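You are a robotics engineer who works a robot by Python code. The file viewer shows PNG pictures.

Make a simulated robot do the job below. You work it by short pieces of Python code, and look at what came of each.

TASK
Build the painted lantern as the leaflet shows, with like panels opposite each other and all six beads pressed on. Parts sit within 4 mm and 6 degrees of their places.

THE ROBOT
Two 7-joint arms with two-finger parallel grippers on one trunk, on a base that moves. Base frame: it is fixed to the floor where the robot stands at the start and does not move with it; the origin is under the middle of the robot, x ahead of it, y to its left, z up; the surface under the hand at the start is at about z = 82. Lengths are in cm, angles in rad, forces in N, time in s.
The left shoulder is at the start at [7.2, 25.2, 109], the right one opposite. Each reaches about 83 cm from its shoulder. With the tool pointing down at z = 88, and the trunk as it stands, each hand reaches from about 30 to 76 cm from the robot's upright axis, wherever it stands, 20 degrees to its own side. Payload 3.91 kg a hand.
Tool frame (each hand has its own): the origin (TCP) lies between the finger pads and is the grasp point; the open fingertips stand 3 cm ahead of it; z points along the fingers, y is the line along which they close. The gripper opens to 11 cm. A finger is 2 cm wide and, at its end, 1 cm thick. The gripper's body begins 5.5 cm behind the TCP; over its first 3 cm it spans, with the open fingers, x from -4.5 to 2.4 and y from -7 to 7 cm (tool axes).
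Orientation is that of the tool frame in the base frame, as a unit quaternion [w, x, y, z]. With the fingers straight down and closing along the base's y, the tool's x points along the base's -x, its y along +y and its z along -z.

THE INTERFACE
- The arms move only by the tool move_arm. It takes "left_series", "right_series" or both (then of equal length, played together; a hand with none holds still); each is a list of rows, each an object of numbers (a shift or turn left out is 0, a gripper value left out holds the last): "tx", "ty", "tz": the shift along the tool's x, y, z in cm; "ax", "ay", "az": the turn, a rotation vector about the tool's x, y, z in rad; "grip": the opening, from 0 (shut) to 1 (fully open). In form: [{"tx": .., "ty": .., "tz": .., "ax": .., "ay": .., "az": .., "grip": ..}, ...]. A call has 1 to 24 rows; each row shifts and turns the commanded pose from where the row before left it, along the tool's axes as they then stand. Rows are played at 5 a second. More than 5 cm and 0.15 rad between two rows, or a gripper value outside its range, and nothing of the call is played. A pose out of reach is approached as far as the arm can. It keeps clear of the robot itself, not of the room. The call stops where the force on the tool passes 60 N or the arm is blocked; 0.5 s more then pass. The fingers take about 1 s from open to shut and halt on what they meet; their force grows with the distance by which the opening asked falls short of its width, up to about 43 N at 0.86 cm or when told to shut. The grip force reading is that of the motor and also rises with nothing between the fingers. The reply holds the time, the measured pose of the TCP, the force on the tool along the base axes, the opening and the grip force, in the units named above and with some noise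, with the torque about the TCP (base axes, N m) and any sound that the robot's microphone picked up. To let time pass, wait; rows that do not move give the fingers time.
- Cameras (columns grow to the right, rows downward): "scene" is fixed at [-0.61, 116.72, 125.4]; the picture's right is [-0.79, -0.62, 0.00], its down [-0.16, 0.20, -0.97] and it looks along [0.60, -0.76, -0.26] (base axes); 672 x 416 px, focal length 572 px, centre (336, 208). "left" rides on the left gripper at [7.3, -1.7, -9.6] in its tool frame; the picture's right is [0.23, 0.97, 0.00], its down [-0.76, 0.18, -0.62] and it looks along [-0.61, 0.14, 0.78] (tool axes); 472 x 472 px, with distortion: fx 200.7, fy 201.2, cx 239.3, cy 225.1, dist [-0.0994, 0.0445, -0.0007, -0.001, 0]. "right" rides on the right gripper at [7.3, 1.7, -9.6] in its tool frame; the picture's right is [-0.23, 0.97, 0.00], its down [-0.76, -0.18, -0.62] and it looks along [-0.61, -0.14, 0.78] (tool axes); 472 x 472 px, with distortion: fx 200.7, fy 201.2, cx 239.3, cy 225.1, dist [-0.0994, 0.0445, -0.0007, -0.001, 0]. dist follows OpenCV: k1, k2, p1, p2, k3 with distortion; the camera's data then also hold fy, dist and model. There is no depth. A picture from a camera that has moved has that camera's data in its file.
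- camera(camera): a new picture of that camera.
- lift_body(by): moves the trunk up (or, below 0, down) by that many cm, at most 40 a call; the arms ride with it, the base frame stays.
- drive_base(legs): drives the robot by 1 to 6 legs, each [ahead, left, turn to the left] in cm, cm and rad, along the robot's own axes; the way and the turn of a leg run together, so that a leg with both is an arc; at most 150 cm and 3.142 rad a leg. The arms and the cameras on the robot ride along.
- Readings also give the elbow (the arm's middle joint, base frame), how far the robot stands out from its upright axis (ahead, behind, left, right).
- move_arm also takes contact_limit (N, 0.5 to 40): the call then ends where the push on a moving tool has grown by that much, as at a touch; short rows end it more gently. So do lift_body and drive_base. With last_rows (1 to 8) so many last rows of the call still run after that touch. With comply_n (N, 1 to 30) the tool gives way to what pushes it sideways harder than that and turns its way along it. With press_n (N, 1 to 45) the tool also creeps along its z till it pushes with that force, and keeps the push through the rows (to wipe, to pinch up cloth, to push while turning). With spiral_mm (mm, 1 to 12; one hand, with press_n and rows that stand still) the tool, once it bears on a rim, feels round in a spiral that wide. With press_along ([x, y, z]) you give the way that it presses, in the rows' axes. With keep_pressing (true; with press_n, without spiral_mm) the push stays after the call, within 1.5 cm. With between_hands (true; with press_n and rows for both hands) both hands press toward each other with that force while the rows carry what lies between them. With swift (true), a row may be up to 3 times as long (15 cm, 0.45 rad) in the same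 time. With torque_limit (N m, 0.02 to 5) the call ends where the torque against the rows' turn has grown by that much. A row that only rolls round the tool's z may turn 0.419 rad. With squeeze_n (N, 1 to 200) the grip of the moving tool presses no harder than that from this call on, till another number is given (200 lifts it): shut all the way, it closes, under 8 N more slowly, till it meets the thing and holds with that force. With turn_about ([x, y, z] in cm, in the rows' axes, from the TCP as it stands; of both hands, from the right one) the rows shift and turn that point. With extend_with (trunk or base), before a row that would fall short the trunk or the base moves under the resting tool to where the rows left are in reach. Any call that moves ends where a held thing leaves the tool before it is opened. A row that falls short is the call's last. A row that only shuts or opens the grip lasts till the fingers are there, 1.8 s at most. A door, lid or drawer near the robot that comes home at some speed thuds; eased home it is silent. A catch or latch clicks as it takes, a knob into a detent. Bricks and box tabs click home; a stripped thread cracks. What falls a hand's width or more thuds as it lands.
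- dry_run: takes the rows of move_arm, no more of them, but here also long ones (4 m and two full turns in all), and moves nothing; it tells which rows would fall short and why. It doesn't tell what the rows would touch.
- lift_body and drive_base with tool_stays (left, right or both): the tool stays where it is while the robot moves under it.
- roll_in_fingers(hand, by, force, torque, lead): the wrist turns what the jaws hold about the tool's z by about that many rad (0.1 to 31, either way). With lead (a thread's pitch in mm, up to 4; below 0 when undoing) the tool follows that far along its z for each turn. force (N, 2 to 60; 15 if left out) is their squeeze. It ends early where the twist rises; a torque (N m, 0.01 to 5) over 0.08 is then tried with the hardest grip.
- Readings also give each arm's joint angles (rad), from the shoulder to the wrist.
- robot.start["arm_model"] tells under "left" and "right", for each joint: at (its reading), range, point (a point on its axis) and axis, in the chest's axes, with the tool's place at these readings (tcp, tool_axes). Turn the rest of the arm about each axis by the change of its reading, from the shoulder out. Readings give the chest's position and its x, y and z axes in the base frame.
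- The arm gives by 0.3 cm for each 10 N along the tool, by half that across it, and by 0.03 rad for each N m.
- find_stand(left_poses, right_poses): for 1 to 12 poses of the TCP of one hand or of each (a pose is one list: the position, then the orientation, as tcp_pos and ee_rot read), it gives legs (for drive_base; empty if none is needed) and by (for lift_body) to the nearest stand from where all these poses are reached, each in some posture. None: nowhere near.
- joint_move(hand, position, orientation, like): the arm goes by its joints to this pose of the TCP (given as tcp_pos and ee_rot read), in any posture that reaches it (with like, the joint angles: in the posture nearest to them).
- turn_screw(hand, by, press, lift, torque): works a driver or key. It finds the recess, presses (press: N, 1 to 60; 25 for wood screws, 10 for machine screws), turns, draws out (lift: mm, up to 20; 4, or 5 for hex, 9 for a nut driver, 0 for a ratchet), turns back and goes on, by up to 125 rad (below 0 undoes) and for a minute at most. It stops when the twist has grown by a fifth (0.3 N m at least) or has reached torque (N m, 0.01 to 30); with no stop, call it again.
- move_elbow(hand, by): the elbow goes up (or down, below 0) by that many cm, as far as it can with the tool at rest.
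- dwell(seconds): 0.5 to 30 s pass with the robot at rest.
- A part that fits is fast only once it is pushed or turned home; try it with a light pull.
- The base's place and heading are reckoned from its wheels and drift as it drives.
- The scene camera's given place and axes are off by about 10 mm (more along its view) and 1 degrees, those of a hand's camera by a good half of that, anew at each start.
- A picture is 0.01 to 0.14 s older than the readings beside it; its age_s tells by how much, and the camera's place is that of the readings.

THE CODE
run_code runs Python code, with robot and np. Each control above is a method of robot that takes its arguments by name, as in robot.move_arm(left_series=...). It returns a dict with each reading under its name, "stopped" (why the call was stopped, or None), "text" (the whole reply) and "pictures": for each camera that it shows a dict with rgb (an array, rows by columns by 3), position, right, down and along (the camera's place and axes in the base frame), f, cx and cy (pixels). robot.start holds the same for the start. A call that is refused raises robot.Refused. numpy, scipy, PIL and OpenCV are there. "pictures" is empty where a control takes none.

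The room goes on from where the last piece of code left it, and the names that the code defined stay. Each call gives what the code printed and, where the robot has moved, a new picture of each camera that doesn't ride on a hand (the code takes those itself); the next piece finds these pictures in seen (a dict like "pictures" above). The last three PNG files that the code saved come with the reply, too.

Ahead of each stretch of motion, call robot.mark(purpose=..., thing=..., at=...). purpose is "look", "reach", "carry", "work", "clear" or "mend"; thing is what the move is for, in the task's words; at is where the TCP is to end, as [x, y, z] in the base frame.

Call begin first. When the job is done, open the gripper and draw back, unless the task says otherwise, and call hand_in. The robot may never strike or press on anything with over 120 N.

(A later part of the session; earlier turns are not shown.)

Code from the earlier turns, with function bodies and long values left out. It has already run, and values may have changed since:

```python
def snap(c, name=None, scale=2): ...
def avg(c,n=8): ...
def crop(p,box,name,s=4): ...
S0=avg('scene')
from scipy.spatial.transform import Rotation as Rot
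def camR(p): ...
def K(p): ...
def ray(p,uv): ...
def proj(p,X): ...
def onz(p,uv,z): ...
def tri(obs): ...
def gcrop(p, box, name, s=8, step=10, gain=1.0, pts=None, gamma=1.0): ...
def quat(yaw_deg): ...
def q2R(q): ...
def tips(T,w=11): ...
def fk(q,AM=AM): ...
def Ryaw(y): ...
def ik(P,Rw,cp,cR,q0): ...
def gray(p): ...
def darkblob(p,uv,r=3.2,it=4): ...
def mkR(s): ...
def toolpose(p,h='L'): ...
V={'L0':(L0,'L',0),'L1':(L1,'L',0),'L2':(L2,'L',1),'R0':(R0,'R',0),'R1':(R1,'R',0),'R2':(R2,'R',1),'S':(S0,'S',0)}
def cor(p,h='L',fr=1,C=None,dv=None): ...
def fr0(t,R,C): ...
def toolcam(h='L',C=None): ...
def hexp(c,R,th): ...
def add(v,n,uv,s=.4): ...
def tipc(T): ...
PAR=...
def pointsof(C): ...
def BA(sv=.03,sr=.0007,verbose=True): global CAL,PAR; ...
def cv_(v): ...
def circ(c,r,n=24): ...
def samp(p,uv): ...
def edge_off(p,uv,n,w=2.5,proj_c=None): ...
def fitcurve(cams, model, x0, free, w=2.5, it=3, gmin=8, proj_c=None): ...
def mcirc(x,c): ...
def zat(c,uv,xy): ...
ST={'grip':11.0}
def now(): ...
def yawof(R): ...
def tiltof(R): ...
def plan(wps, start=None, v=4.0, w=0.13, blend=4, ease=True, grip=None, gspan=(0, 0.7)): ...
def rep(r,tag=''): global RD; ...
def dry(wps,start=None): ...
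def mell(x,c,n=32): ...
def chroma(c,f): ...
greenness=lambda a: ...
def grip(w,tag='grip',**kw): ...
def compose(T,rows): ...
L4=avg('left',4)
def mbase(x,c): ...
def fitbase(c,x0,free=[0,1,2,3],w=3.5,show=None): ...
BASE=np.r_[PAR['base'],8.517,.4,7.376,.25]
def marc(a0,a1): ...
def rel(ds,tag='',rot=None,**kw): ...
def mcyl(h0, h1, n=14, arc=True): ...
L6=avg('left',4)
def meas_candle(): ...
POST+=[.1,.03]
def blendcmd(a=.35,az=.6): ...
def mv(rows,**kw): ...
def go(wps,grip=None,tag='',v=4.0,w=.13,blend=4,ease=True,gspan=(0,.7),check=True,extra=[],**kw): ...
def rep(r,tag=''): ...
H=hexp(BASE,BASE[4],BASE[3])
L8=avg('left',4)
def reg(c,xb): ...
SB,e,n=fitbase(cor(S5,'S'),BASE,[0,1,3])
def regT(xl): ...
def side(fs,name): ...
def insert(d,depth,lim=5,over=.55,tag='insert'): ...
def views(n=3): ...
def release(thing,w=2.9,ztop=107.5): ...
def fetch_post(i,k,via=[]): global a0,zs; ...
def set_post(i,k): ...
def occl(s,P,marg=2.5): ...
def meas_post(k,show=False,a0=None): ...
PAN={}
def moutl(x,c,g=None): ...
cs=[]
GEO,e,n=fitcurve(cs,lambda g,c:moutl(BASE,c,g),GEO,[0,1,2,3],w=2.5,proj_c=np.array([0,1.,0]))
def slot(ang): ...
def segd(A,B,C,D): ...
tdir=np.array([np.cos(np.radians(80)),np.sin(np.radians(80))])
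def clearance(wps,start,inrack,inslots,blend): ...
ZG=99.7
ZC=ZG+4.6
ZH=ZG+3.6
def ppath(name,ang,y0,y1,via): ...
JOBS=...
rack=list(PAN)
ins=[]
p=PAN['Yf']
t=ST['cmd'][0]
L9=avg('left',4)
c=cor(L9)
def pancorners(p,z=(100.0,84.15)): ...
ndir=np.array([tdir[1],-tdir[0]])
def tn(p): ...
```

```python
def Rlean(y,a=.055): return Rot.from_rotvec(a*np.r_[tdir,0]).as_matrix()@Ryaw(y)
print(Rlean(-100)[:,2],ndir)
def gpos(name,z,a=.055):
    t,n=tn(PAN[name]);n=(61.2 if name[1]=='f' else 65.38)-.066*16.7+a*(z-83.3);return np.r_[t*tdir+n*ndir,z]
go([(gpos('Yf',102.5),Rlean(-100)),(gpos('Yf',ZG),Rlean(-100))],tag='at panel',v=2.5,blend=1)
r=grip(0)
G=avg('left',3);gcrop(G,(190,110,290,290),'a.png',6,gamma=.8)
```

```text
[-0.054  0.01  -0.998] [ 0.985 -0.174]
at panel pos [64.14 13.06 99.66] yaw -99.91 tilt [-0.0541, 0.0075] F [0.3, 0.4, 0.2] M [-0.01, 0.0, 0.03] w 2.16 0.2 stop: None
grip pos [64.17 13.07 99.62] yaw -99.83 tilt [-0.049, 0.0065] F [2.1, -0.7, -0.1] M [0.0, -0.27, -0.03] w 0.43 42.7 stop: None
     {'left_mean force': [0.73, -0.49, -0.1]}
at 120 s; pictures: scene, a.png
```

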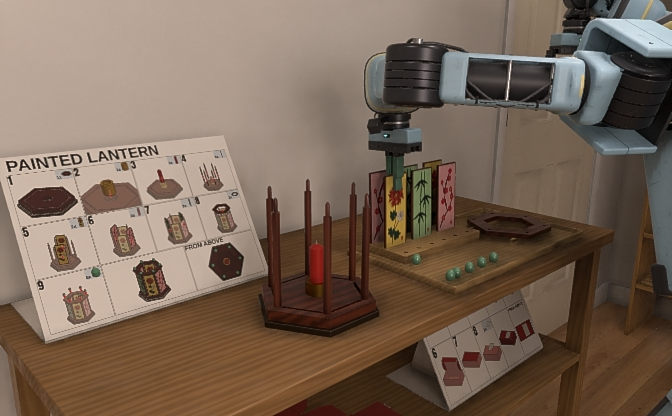

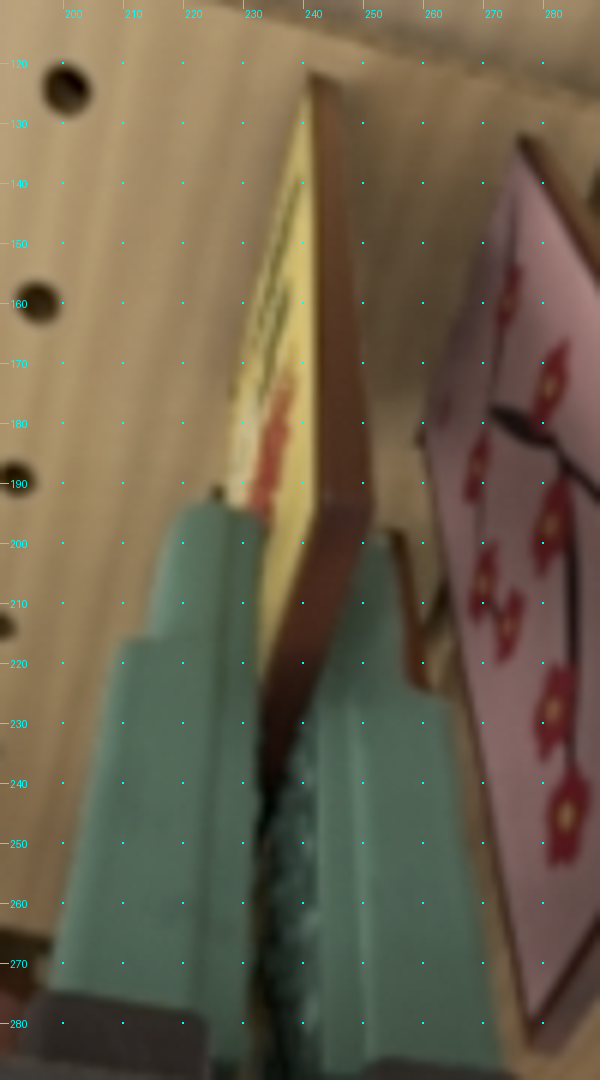

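```python
NM={'Yf':'yellow panel 1','Yb':'yellow panel 2','Pb':'pink panel 1','Pf':'pink panel 2','Gf':'green panel 1','Gb':'green panel 2'}
def carry_panel(job):
    global zt
    nm,ang,y0,y1,via=job;zt=now()[0][2]-100.0
    w=ppath(nm,ang,y0,y1,via);w[0]=(gpos(nm,ZC+.4),Rlean(y0));c,n=slot(ang)
    robot.mark(purpose='carry',thing=NM[nm],at=[c[0],c[1],100.4])
    go(w,blend=[1.8]+[4]*len(via)+[3],tag='beside slot');print(RD['left_joint angles'],RD['left_elbow'])
job=JOBS[0];carry_panel(job)
L10=avg('left',4);S10=avg('scene',4);c=cor(L10)
xb,e,n=fitbase(c,BASE,show='a.png');print(xb,e,n)
print(fitcurve([c],moutl,xb,[0,1,2,3],proj_c=np.array([0,1.,0])))
gcrop(L10,(205,95,285,225),'b.png',8,gamma=.7)
gcrop(S10,(300,190,400,330),'c.png',7,gamma=.7)
```

```text
beside slot pos [ 50.47  46.95 103.33] yaw -99.78 tilt [-0.0011, 0.0021] F [1.3, 0.0, -0.1] M [0.03, 0.02, -0.01] w 0.42 42.8 stop: None
[-0.925, 0.831, 1.59, 1.876, 1.443, -1.862, -1.545] [20.91, 49.71, 114.06]
[59.679 45.061 84.814 19.981  8.517  0.45   7.376  0.265] 0.12 123
(array([59.654, 45.09 , 84.864, 19.908,  8.517,  0.45 ,  7.376,  0.265]), np.float64(0.14), 99)
at 123 s; pictures: scene, a.png, b.png, c.png
```

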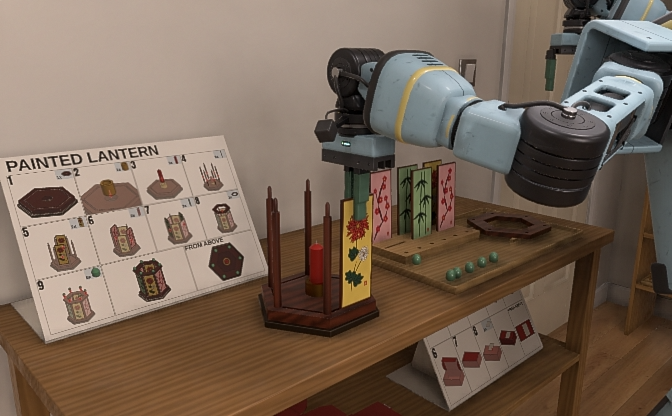

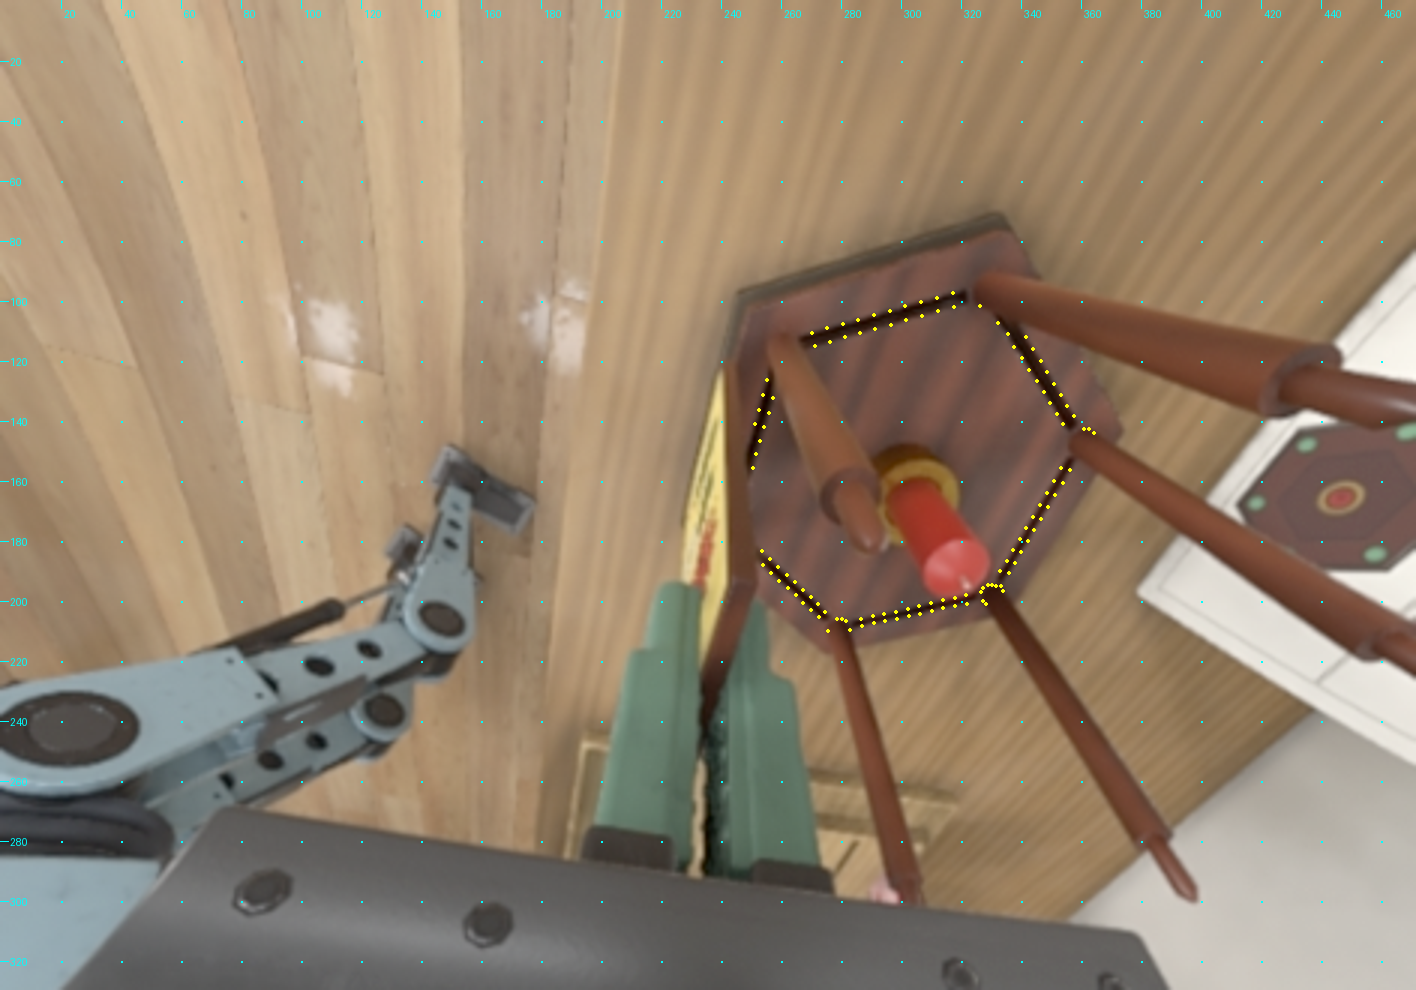

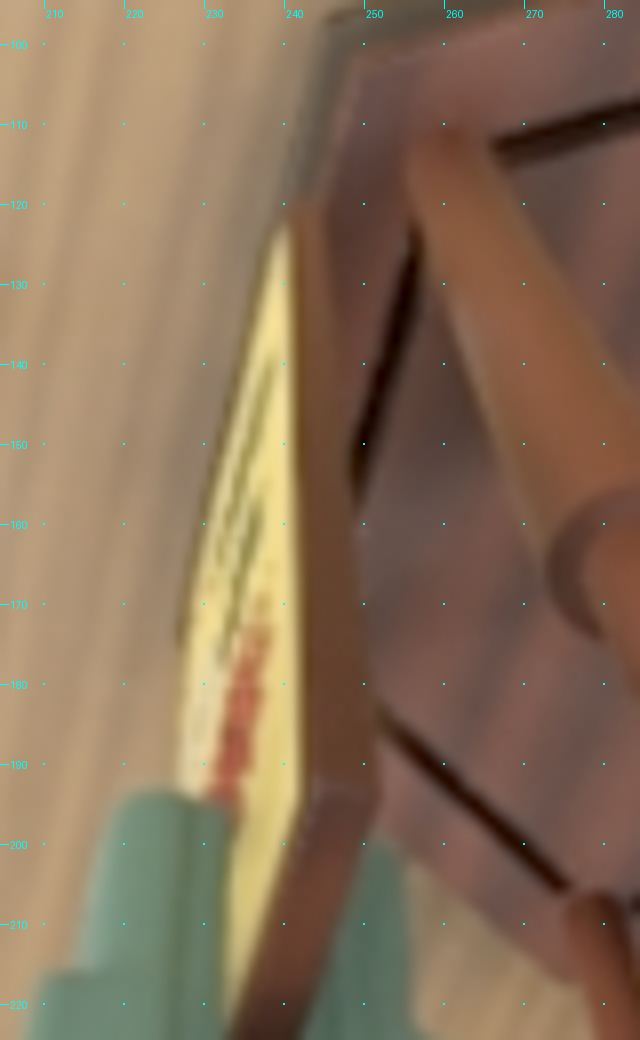

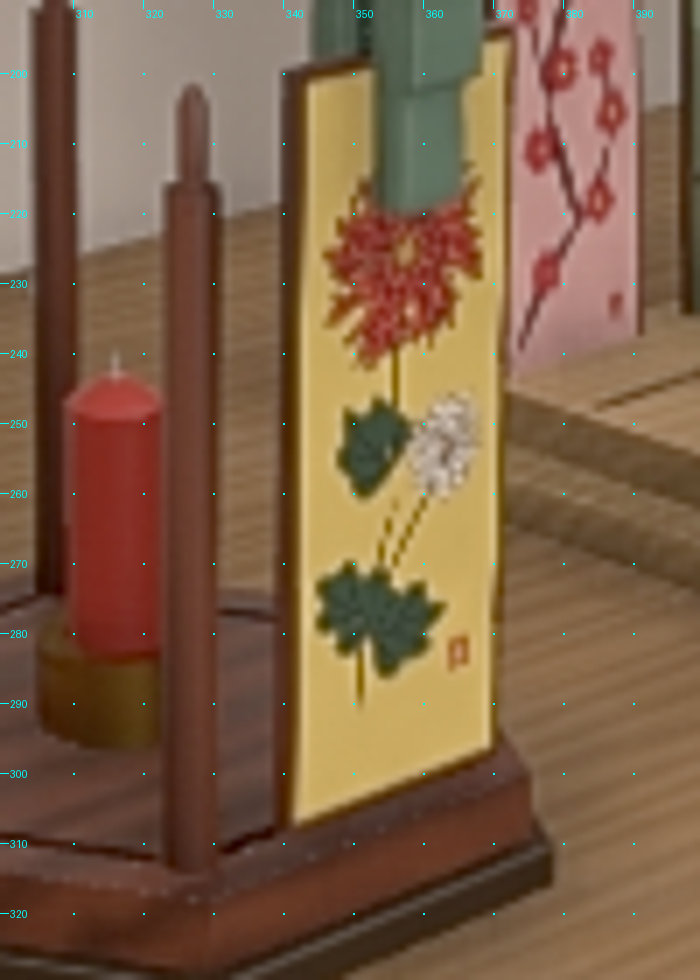

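```python
l,s,xl=views();t,R=regT(xl)
def intool(c,uv,y,T):
    t,R=T;o=R.T@(c['position']-t);v=R.T@ray(c,uv);return o+v*(y-o[1])/v[1]
for uv in [(341.8,199.6),(372.8,193),(340.3,309),(370.3,296.5),(343,201.2),(341.2,307.3),(369.2,295.8)]: print(intool(s,uv,-.22,(t,R)))
print(zt)
def attz(uv,z):
    c=toolcam();v=ray(c,uv);return c['position']+v*(z-c['position'][2])/v[2]
print(attz((243,120.3),zt+17.6),attz((226.6,175),zt+17.6),attz((247.3,193.2),zt))
c4=cs[0]
for uv in [(208.8,68.7),(308.6,99.3),(319.3,114.2),(323,195),(190.3,76),(140,152.7)]: 
    p=onz(c4,uv,84.78);print([ (round(float(np.cross(slot(a)[1],p-slot(a)[0])[2]),2)) for a in (170,110,230)])
```

```text
base L [59.68 45.06 84.82 19.97] 0.11 121  S [59.95 45.26] 0.15 33
[ 3.026 -0.22  -0.429]
[-3.749 -0.22  -0.365]
[ 3.118 -0.22  17.335]
[-3.751 -0.22  17.248]
[ 2.772 -0.22  -0.139]
[ 2.925 -0.22  17.104]
[-3.48  -0.22  17.043]
-0.3773131598009769
[ 3.148  0.038 17.223] [-4.397 -0.415 17.223] [ 3.176 -0.027 -0.377]
[3.49, 8.15, -4.66]
[-3.48, 4.66, -8.14]
[-4.64, 3.5, -8.14]
[-8.13, -3.48, -4.65]
[4.6, 8.13, -3.53]
[8.07, 4.66, 3.4]
at 123 s; pictures: none, as the robot has not moved
```

```python
HW=3.39;PH=17.7
def tcam(p): c=toolcam();c['rgb']=p['rgb'];return c
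def end_edge(p,x,z,w=3):
    c=tcam(p);m=lambda a,c:(np.c_[np.full(5,a[0]),np.linspace(-.1,.12,5),np.full(5,z)],np.tile([0,1.,0],(5,1)))
    a,e,n=fitcurve([c],m,[x],[0],w=w,gmin=0);return a[0]
print('at grasp',end_edge(G,3.2,zt+15.85),end_edge(G,3.2,zt),' now',end_edge(L10,3.2,zt+PH),end_edge(L10,3.2,zt))
def face_fit(p,xt,xb_):
    c=tcam(p);wi=HW-.2
    def m(a,c):
        z=np.r_[np.linspace(zt+.8,zt+PH-2,16),np.full(14,zt+PH-.2),np.full(5,zt+.2)]
        x=np.r_[np.full(16,wi),np.linspace(wi-1,-wi+.5,14),np.linspace(wi-.4,1.6,5)]
        f=(z-zt)/PH;P=np.c_[x+xt+(xb_-xt)*f,-.215+a[0]+(a[1]-a[0])*f+a[2]*x,z]
        return P,np.array([[0,0,1.]]*16+[[1.,0,0]]*19)
    return fitcurve([c],m,[0,0,0],[0,1,2],w=1.5)
print(face_fit(L10,-.22,-.24),face_fit(G,-.22,-.24))
def panel_d(ang,xb_,yb=0,l_xl=None):
    l,s,xl=l_xl or views();t,R=regT(xl);c,n=slot(ang);b=t+R@[xb_,yb,zt+PH];d=c-b
    dy=(np.degrees(np.arctan2(n[1],n[0]))-90-yawof(R)+90)%180-90
    print('  d',d.round(3),'normal %.3f along %.3f'%(d@n,np.cross(n,d)[2]),'dyaw %.2f'%dy,'tilt',tiltof(R).round(4).tolist());return d,dy
d,dy=panel_d(170,-.24)
```

```text
at grasp 3.319205736148092 3.1381358135477755  now 3.2024801274352686 3.1224560201180176
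(array([-0.077, -0.097,  0.016]), np.float64(0.1), 35) (array([-0.069,  0.045,  0.013]), np.float64(0.1), 35)
  base L [59.68 45.06 84.82 19.92] 0.11 122  S [59.95 45.26] 0.15 32
  d [ 2.006 -0.4   -1.193] normal -2.045 along 0.042 dyaw -0.30 tilt [-0.0011, 0.0021]
at 123 s; pictures: none, as the robot has not moved
```

```python
def slide_in(d,dy):
    dz=d[2]+.35;f=[.25,.4,.25,.1];fz=[.1,.3,.35,.25]
    rel([[d[0]*a,d[1]*a,dz*b] for a,b in zip(f,fz)],'over slot',rot=[0,0,np.radians(dy)],contact_limit=5)
slide_in(d,dy)
def look_panel(ang,xb_,name='a.png'):
    v=views();d,dy=panel_d(ang,xb_,0,v);l,s,xl=v;c,n=slot(ang);tt=np.array([-n[1],n[0],0])
    P=np.array([c+a*tt+b*n for a in np.linspace(-3.5,3.5,8) for b in(-.265,.265)])
    gcrop(l,(210,105,280,185),'t1.jpg',8,gamma=.7,pts=proj(l,P));u=proj(s,c)[0].astype(int)
    gcrop(s,(u[0]-35,u[1]-55,u[0]+35,u[1]+25),'t2.jpg',8,gamma=.7,pts=proj(s,P));side(['t1.jpg','t2.jpg'],name);return d,dy
d,dy=look_panel(170,-.22)
```

```text
over slot pos [ 52.45  46.68 102.49] yaw -100.28 tilt [-0.0002, 0.0023] F [1.0, 0.0, 0.2] M [0.04, 0.01, 0.0] w 0.42 42.8 stop: None
  base L [59.6  45.17 84.78 20.06] 0.15 106  S [59.91 45.27] 0.12 20
  d [-0.077 -0.061 -0.387] normal 0.065 along 0.074 dyaw 0.34 tilt [-0.0002, 0.0023]
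at 125 s; pictures: scene, a.png
```

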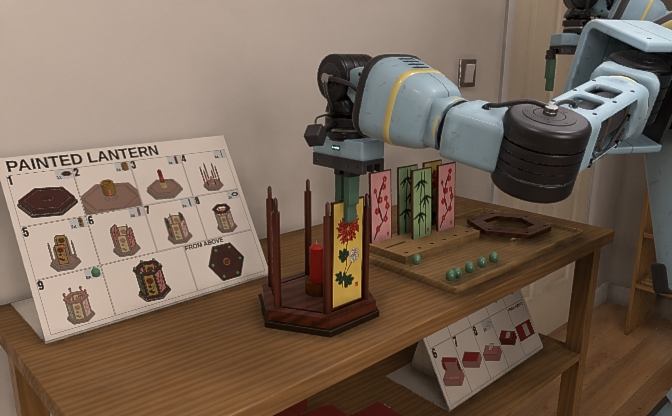

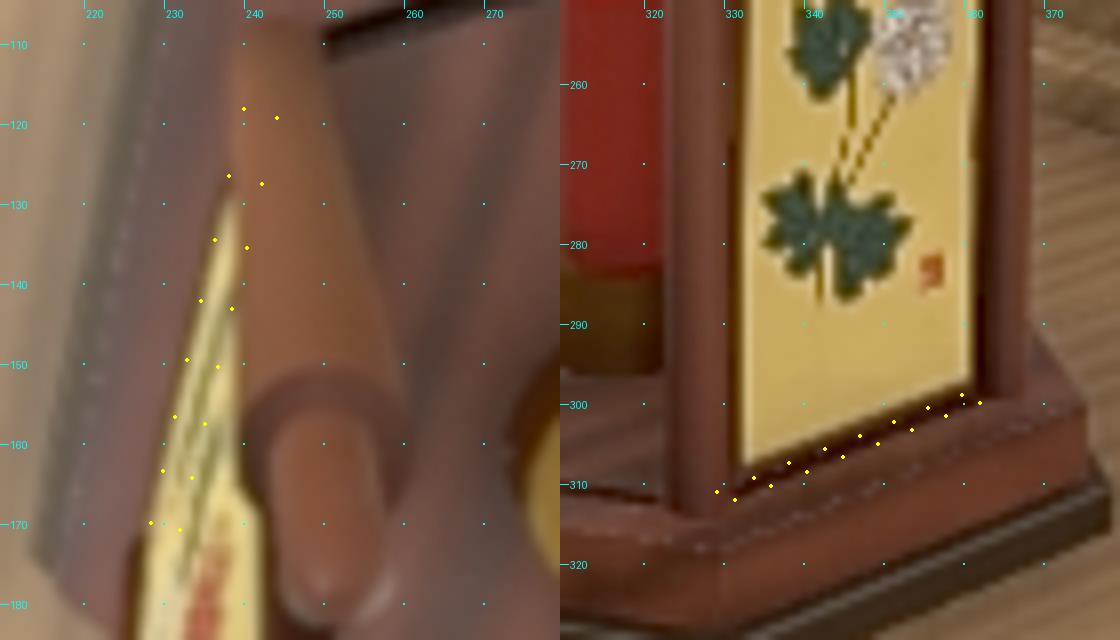

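```python
dep=insert(d,1.8)
d,dy=look_panel(170,-.22)
```

```text
insert pos [ 52.57  46.57 102.06] yaw -100.29 tilt [0.0009, 0.0036] F [0.5, 0.5, -0.7] M [0.09, 0.04, -0.03] w 0.42 43.0 stop: stopped in row 5 (left hand): the force on the tool changed by as much as was asked; the c
  depth 0.04
  base L [59.79 45.15 84.8  19.98] 0.12 110  S [59.93 45.26] 0.13 25
  d [-0.019  0.015  0.061] normal 0.022 along -0.012 dyaw 0.27 tilt [0.0009, 0.0036]
at 126 s; pictures: scene, a.png
```

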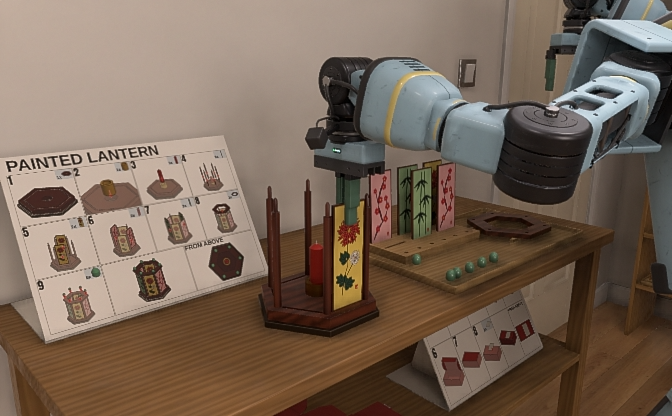

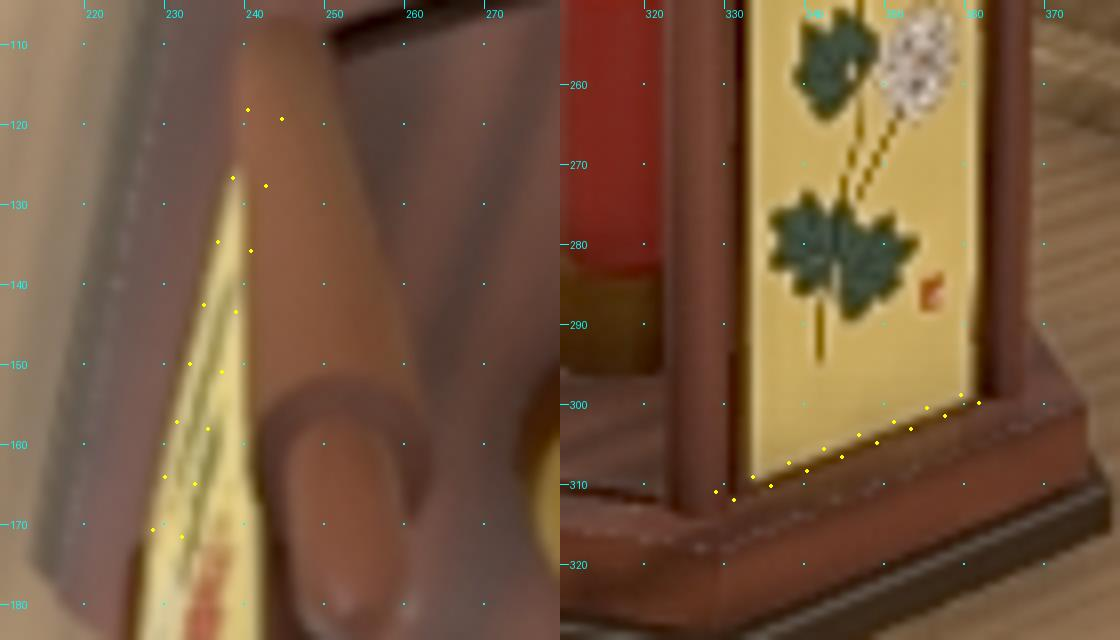

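```python
l,s,xl=views(5);t,R=regT(xl)
for p in (L10,l):
  c=tcam(p)
  for x in (1.5,0,-1.5,-2.8):
    ys=np.arange(-.8,.01,.08);I=samp(c,proj(c,np.c_[0*ys+x,ys,0*ys+zt+PH-.2]))[:,1];print(x,I.round(0))
print(ys)
c=tcam(L10)
for z in (1,8,14,16.5):
    ys=np.arange(-.56,.57,.08);I=samp(c,proj(c,np.c_[0*ys+3.17,ys,0*ys+z]));print(z,I[:,1].round(0),I[:,2].round(0))
print(toolcam()['position'])
gcrop(s,(320,200,375,320),'b.png',8,gamma=.7,pts=proj(s,np.array([t+R@[x,y,z] for x in(3.17,-3.61) for y in(-.215,.215) for z in np.linspace(zt,zt+PH,6)])))
c=tcam(L10);gcrop(c,(215,110,265,200),'a.png',12,gamma=.7,pts=proj(c,np.array([[x,y,z] for x in np.linspace(3.17,-3.61,6) for y in(-.215,.215) for z in (zt,zt+PH)])))
```

```text
base L [59.79 45.15 84.8  19.97] 0.12 109  S [59.93 45.26] 0.15 24
1.5 [ 97.  97.  94.  90.  85.  99. 130. 169. 199. 208. 198.]
0 [ 92.  91.  90.  82.  72.  91. 120. 161. 166. 155. 139.]
-1.5 [ 94.  94.  89.  82.  87. 101. 143. 170. 179. 155. 126.]
-2.8 [100. 100.  95.  87.  90.  98. 134. 163. 176. 176. 169.]
1.5 [ 53.  53.  52.  52.  56.  76. 110. 147. 172. 171. 142.]
0 [ 55.  55.  54.  53.  52.  74. 104. 143. 149. 141. 126.]
-1.5 [ 57.  57.  56.  55.  65.  83. 122. 148. 158. 137. 111.]
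-2.8 [ 59.  59.  57.  56.  64.  78. 112. 140. 155. 157. 151.]
[-0.8  -0.72 -0.64 -0.56 -0.48 -0.4  -0.32 -0.24 -0.16 -0.08 -0.  ]
1 [135. 188. 192. 139.  51.  38.  36.  36.  37.  37.  41.  45.  53.  60.  61.] [ 78. 105. 104.  77.  21.  22.  22.  22.  22.  24.  28.  34.  44.  51.  52.]
8 [148. 172. 187. 137.  74.  47.  45.  45.  44.  43.  43.  42.  41.  28.   9.] [ 72.  95. 114.  78.  34.  21.  25.  26.  27.  28.  29.  32.  32.  21.   5.]
14 [ 89. 118. 130. 118.  80.  57.  50.  52.  51.  46.  40.  34.  31.  31.  32.] [56. 78. 86. 75. 43. 28. 26. 31. 32. 29. 26. 23. 22. 23. 25.]
16.5 [87. 78. 72. 66. 60. 56. 54. 53. 52. 49. 42. 35. 30. 30. 30.] [67. 59. 54. 49. 42. 37. 34. 34. 34. 32. 28. 24. 21. 23. 24.]
[ 8.07  -1.662 -9.237]
at 126 s; pictures: b.png, a.png
```

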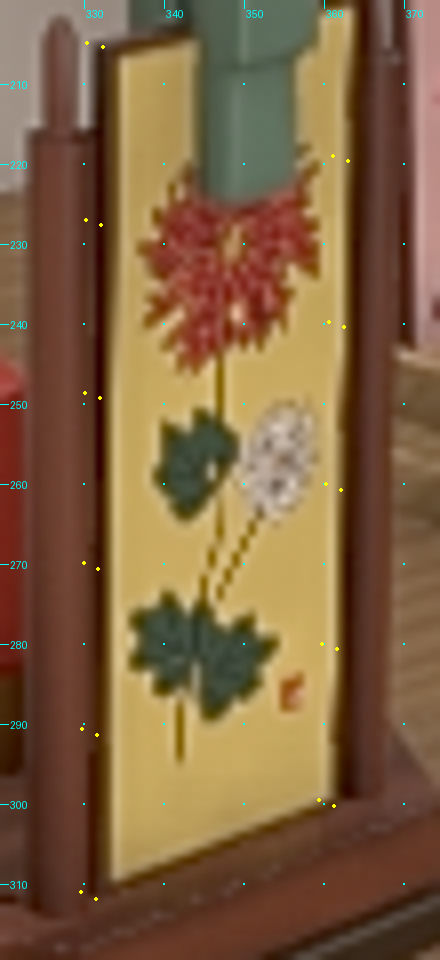

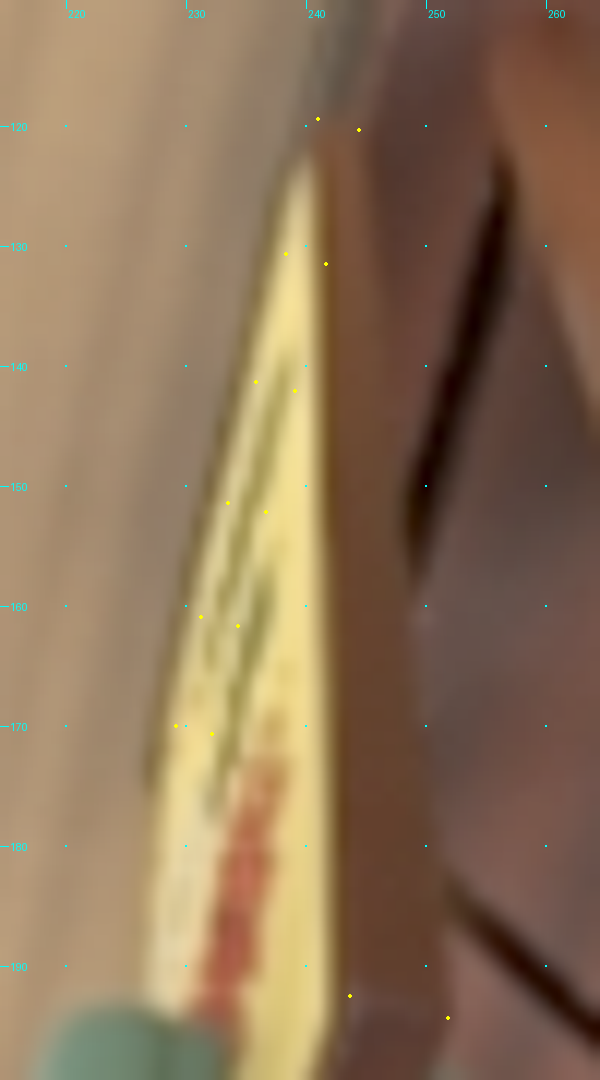

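```python
sh=R@[.09,.08,0]
rel([[0,0,.25],[sh[0],sh[1],.05]],'shift')
d,dy=panel_d(170,-.31,-.09)
dep=insert(d,1.8)
d,dy=look_panel(170,-.31)
```

```text
shift pos [ 52.72  46.37 102.4 ] yaw -100.26 tilt [-0.001, 0.0013] F [1.0, 0.0, 0.2] M [-0.01, -0.03, -0.02] w 0.42 43.0 stop: None
  base L [59.77 44.99 84.77 19.9 ] 0.12 107  S [59.93 45.26] 0.15 24
  d [-0.05   0.182 -0.305] normal 0.081 along -0.171 dyaw 0.16 tilt [-0.001, 0.0013]
insert pos [ 52.55  46.59 100.3 ] yaw -100.26 tilt [-0.0049, -0.0011] F [-0.1, -0.3, 1.0] M [-0.17, 0.05, 0.02] w 0.42 43.2 stop: stopped in row 11 (left hand): the force on the tool changed by as much as was asked; the 
  depth 1.8
  base L [59.64 45.02 84.7  20.01] 0.16 102  S [59.89 45.25] 0.09 23
  d [-0.032  0.041  1.728] normal 0.038 along -0.035 dyaw 0.27 tilt [-0.0049, -0.0011]
at 129 s; pictures: scene, a.png
```

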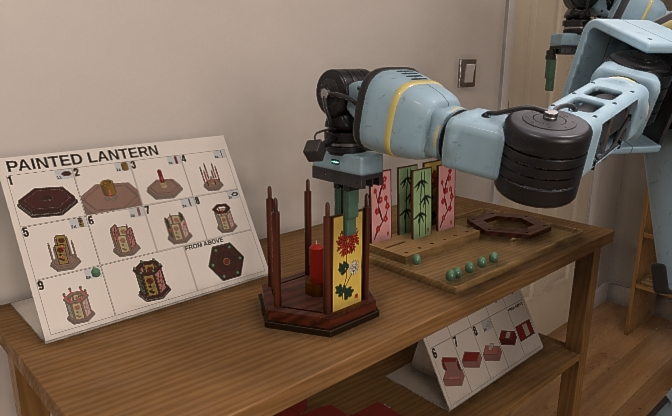

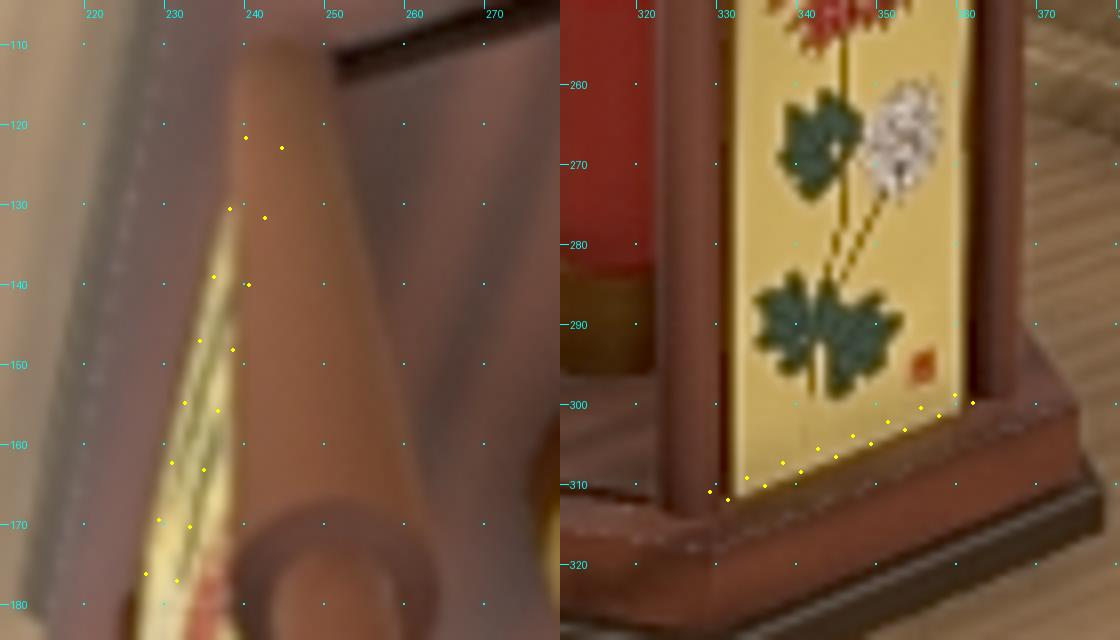

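```python
def seat(thing):
    t=now()[0];robot.mark(purpose='work',thing=thing+' (press home)',at=[float(v) for v in t])
    rel([[0,0,-.35],[0,0,0],[0,0,0]],'press')
def to_panel(job):
    nm,ang,y0,y1,via=job;p=PAN[nm];t=ST['cmd'][0];g=gpos(nm,ZG)
    robot.mark(purpose='reach',thing=NM[nm],at=[g[0],g[1],ZG])
    go([([t[0],t[1],109],None),(np.r_[gpos(nm,104.3)[:2],109],Rlean(y0)),(gpos(nm,104.3),Rlean(y0))],blend=[3,2.5],tag='above panel')
    print(RD['left_joint angles'],RD['left_elbow'])
seat(NM['Yf']);release(NM['Yf'],2.2)
G=avg('left',3);gcrop(G,(190,110,290,290),'a.png',5,gamma=.8)
job=JOBS[1];to_panel(job)
L11=avg('left',4);c=cor(L11)
gcrop(L11,(0,0,472,300),'b.png',3,step=20,pts=proj(c,np.r_[np.concatenate([pancorners(q,(100,)) for q in PAN.values()]),np.array(list(pointsof(PAR).values()))[6:]]),gamma=.8)
gcrop(avg('scene',3),(255,170,385,340),'c.png',6,gamma=.8)
```

```text
press pos [ 52.64  46.6  100.4 ] yaw -100.28 tilt [-0.0009, -0.0015] F [-0.8, 0.6, 7.0] M [-0.08, 0.06, 0.0] w 0.42 43.2 stop: None
     {'left_mean force': [0.06, 0.14, 7.64]}
open pos [ 52.62  46.57 100.35] yaw -100.25 tilt [0.0021, -0.0016] F [0.7, 0.4, 0.8] M [0.02, 0.01, 0.0] w 2.19 0.0 stop: None
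above panel pos [ 65.32  -6.03 104.57] yaw -100.14 tilt [-0.0495, 0.0081] F [0.1, -0.2, -0.3] M [-0.01, 0.03, -0.01] w 2.19 0.0 stop: None
[-0.934, 2.285, 1.211, 1.456, 1.822, -1.492, -0.546] [52.7, 21.44, 126.21]
at 135 s; pictures: scene, a.png, b.png, c.png
```

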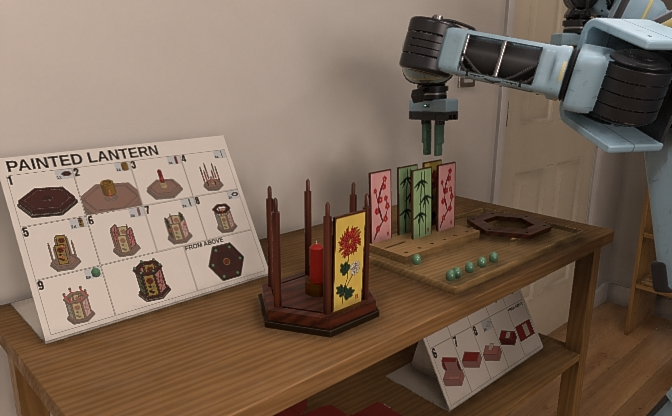

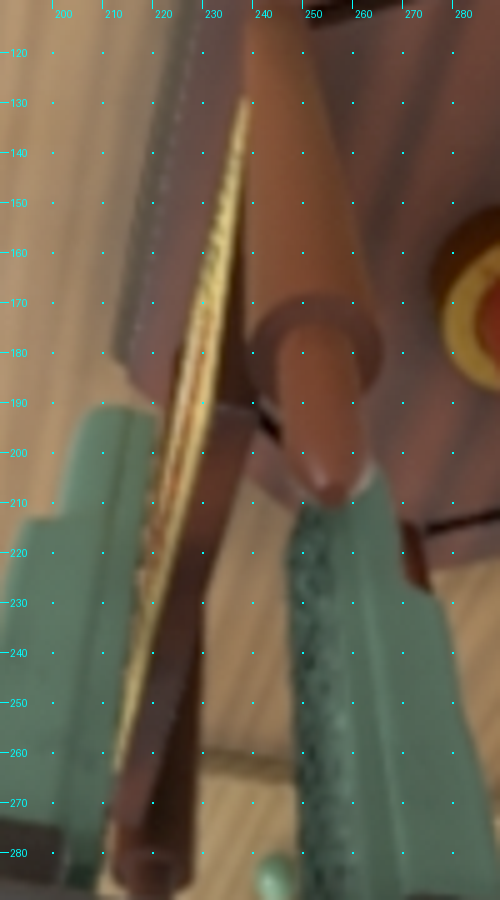

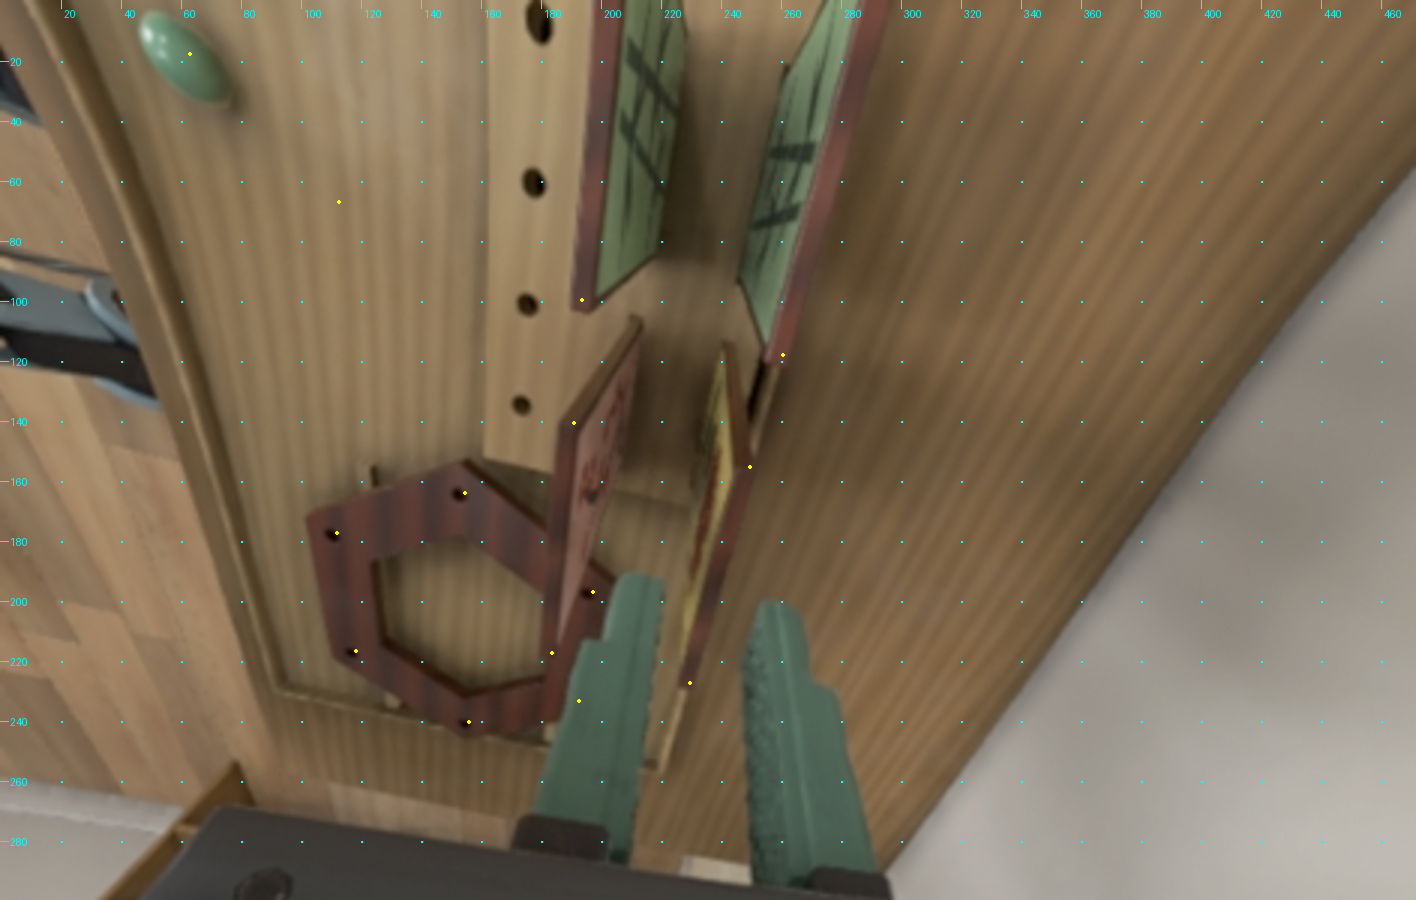

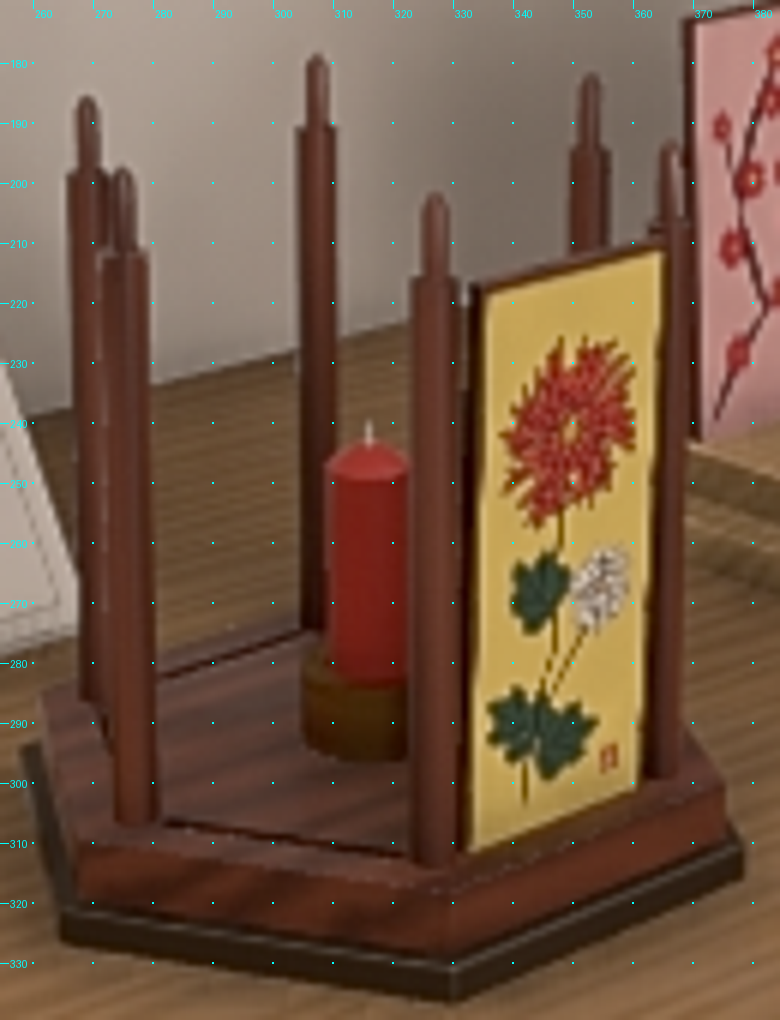

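```python
def grab_panel(job):
    global G
    nm,ang,y0,y1,via=job
    go([(gpos(nm,ZG),Rlean(y0))],tag='at panel',v=2.5)
    r=grip(0);assert .35<r['left_gripper_width']<.55
    G=avg('left',3);t,R=now();x0=(R.T@(np.r_[PAN[nm][:2],100]-t))[0];print('  expected x0',x0.round(2));return x0
def inhand(x0):
    p=avg('left',4);e=x0+3.4
    xs=[end_edge(G,e,zt+15.85),end_edge(G,e,zt,5),end_edge(p,e,zt+PH),end_edge(p,e,zt,5)];print('  near edge: grasp bottom/top, now bottom/top',np.round(xs,2))
    P=lambda z:np.array([[xs[3],y,zz] for y in(-.4,.4) for zz in (zt,z)])
    gcrop(G,(220,105,265,205),'t1.jpg',9,gamma=.7,pts=proj(toolcam(),P(zt+15.85)));gcrop(p,(220,105,265,205),'t2.jpg',9,gamma=.7,pts=proj(toolcam(),P(zt+PH)));side(['t1.jpg','t2.jpg'],'b.png')
    print('  face',face_fit(p,xs[3]-3.39,xs[3]-3.39))
    print(fitbase(cor(p),BASE,show='c.png'))
    return xs
x0=grab_panel(job);carry_panel(job);xs=inhand(x0)
```

```text
at panel pos [65.15 -5.84 99.53] yaw -100.13 tilt [-0.0484, 0.0097] F [-0.4, 0.2, -0.9] M [-0.02, -0.04, -0.02] w 2.19 0.1 stop: None
grip pos [65.16 -5.84 99.51] yaw -100.12 tilt [-0.0466, 0.0094] F [1.0, -0.4, 0.7] M [-0.05, -0.08, 0.03] w 0.4 42.7 stop: None
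     {'left_mean force': [0.21, 0.06, -0.03]}
  expected x0 -0.11
beside slot pos [ 69.09  43.54 103.53] yaw -99.97 tilt [0.0012, -0.0016] F [-0.8, -0.2, 0.5] M [-0.02, 0.01, 0.05] w 0.39 42.8 stop: None
[-0.592, 1.382, 1.201, 1.236, 1.379, -1.772, -1.616] [38.84, 44.63, 116.84]
  near edge: grasp bottom/top, now bottom/top [3.32 3.28 3.21 3.18]
  face (array([-0.063, -0.101,  0.012]), np.float64(0.07), 35)
(array([59.733, 45.025, 84.79 , 20.094,  8.517,  0.45 ,  7.376,  0.265]), np.float64(0.11), 101)
at 141 s; pictures: scene, b.png, c.png
```

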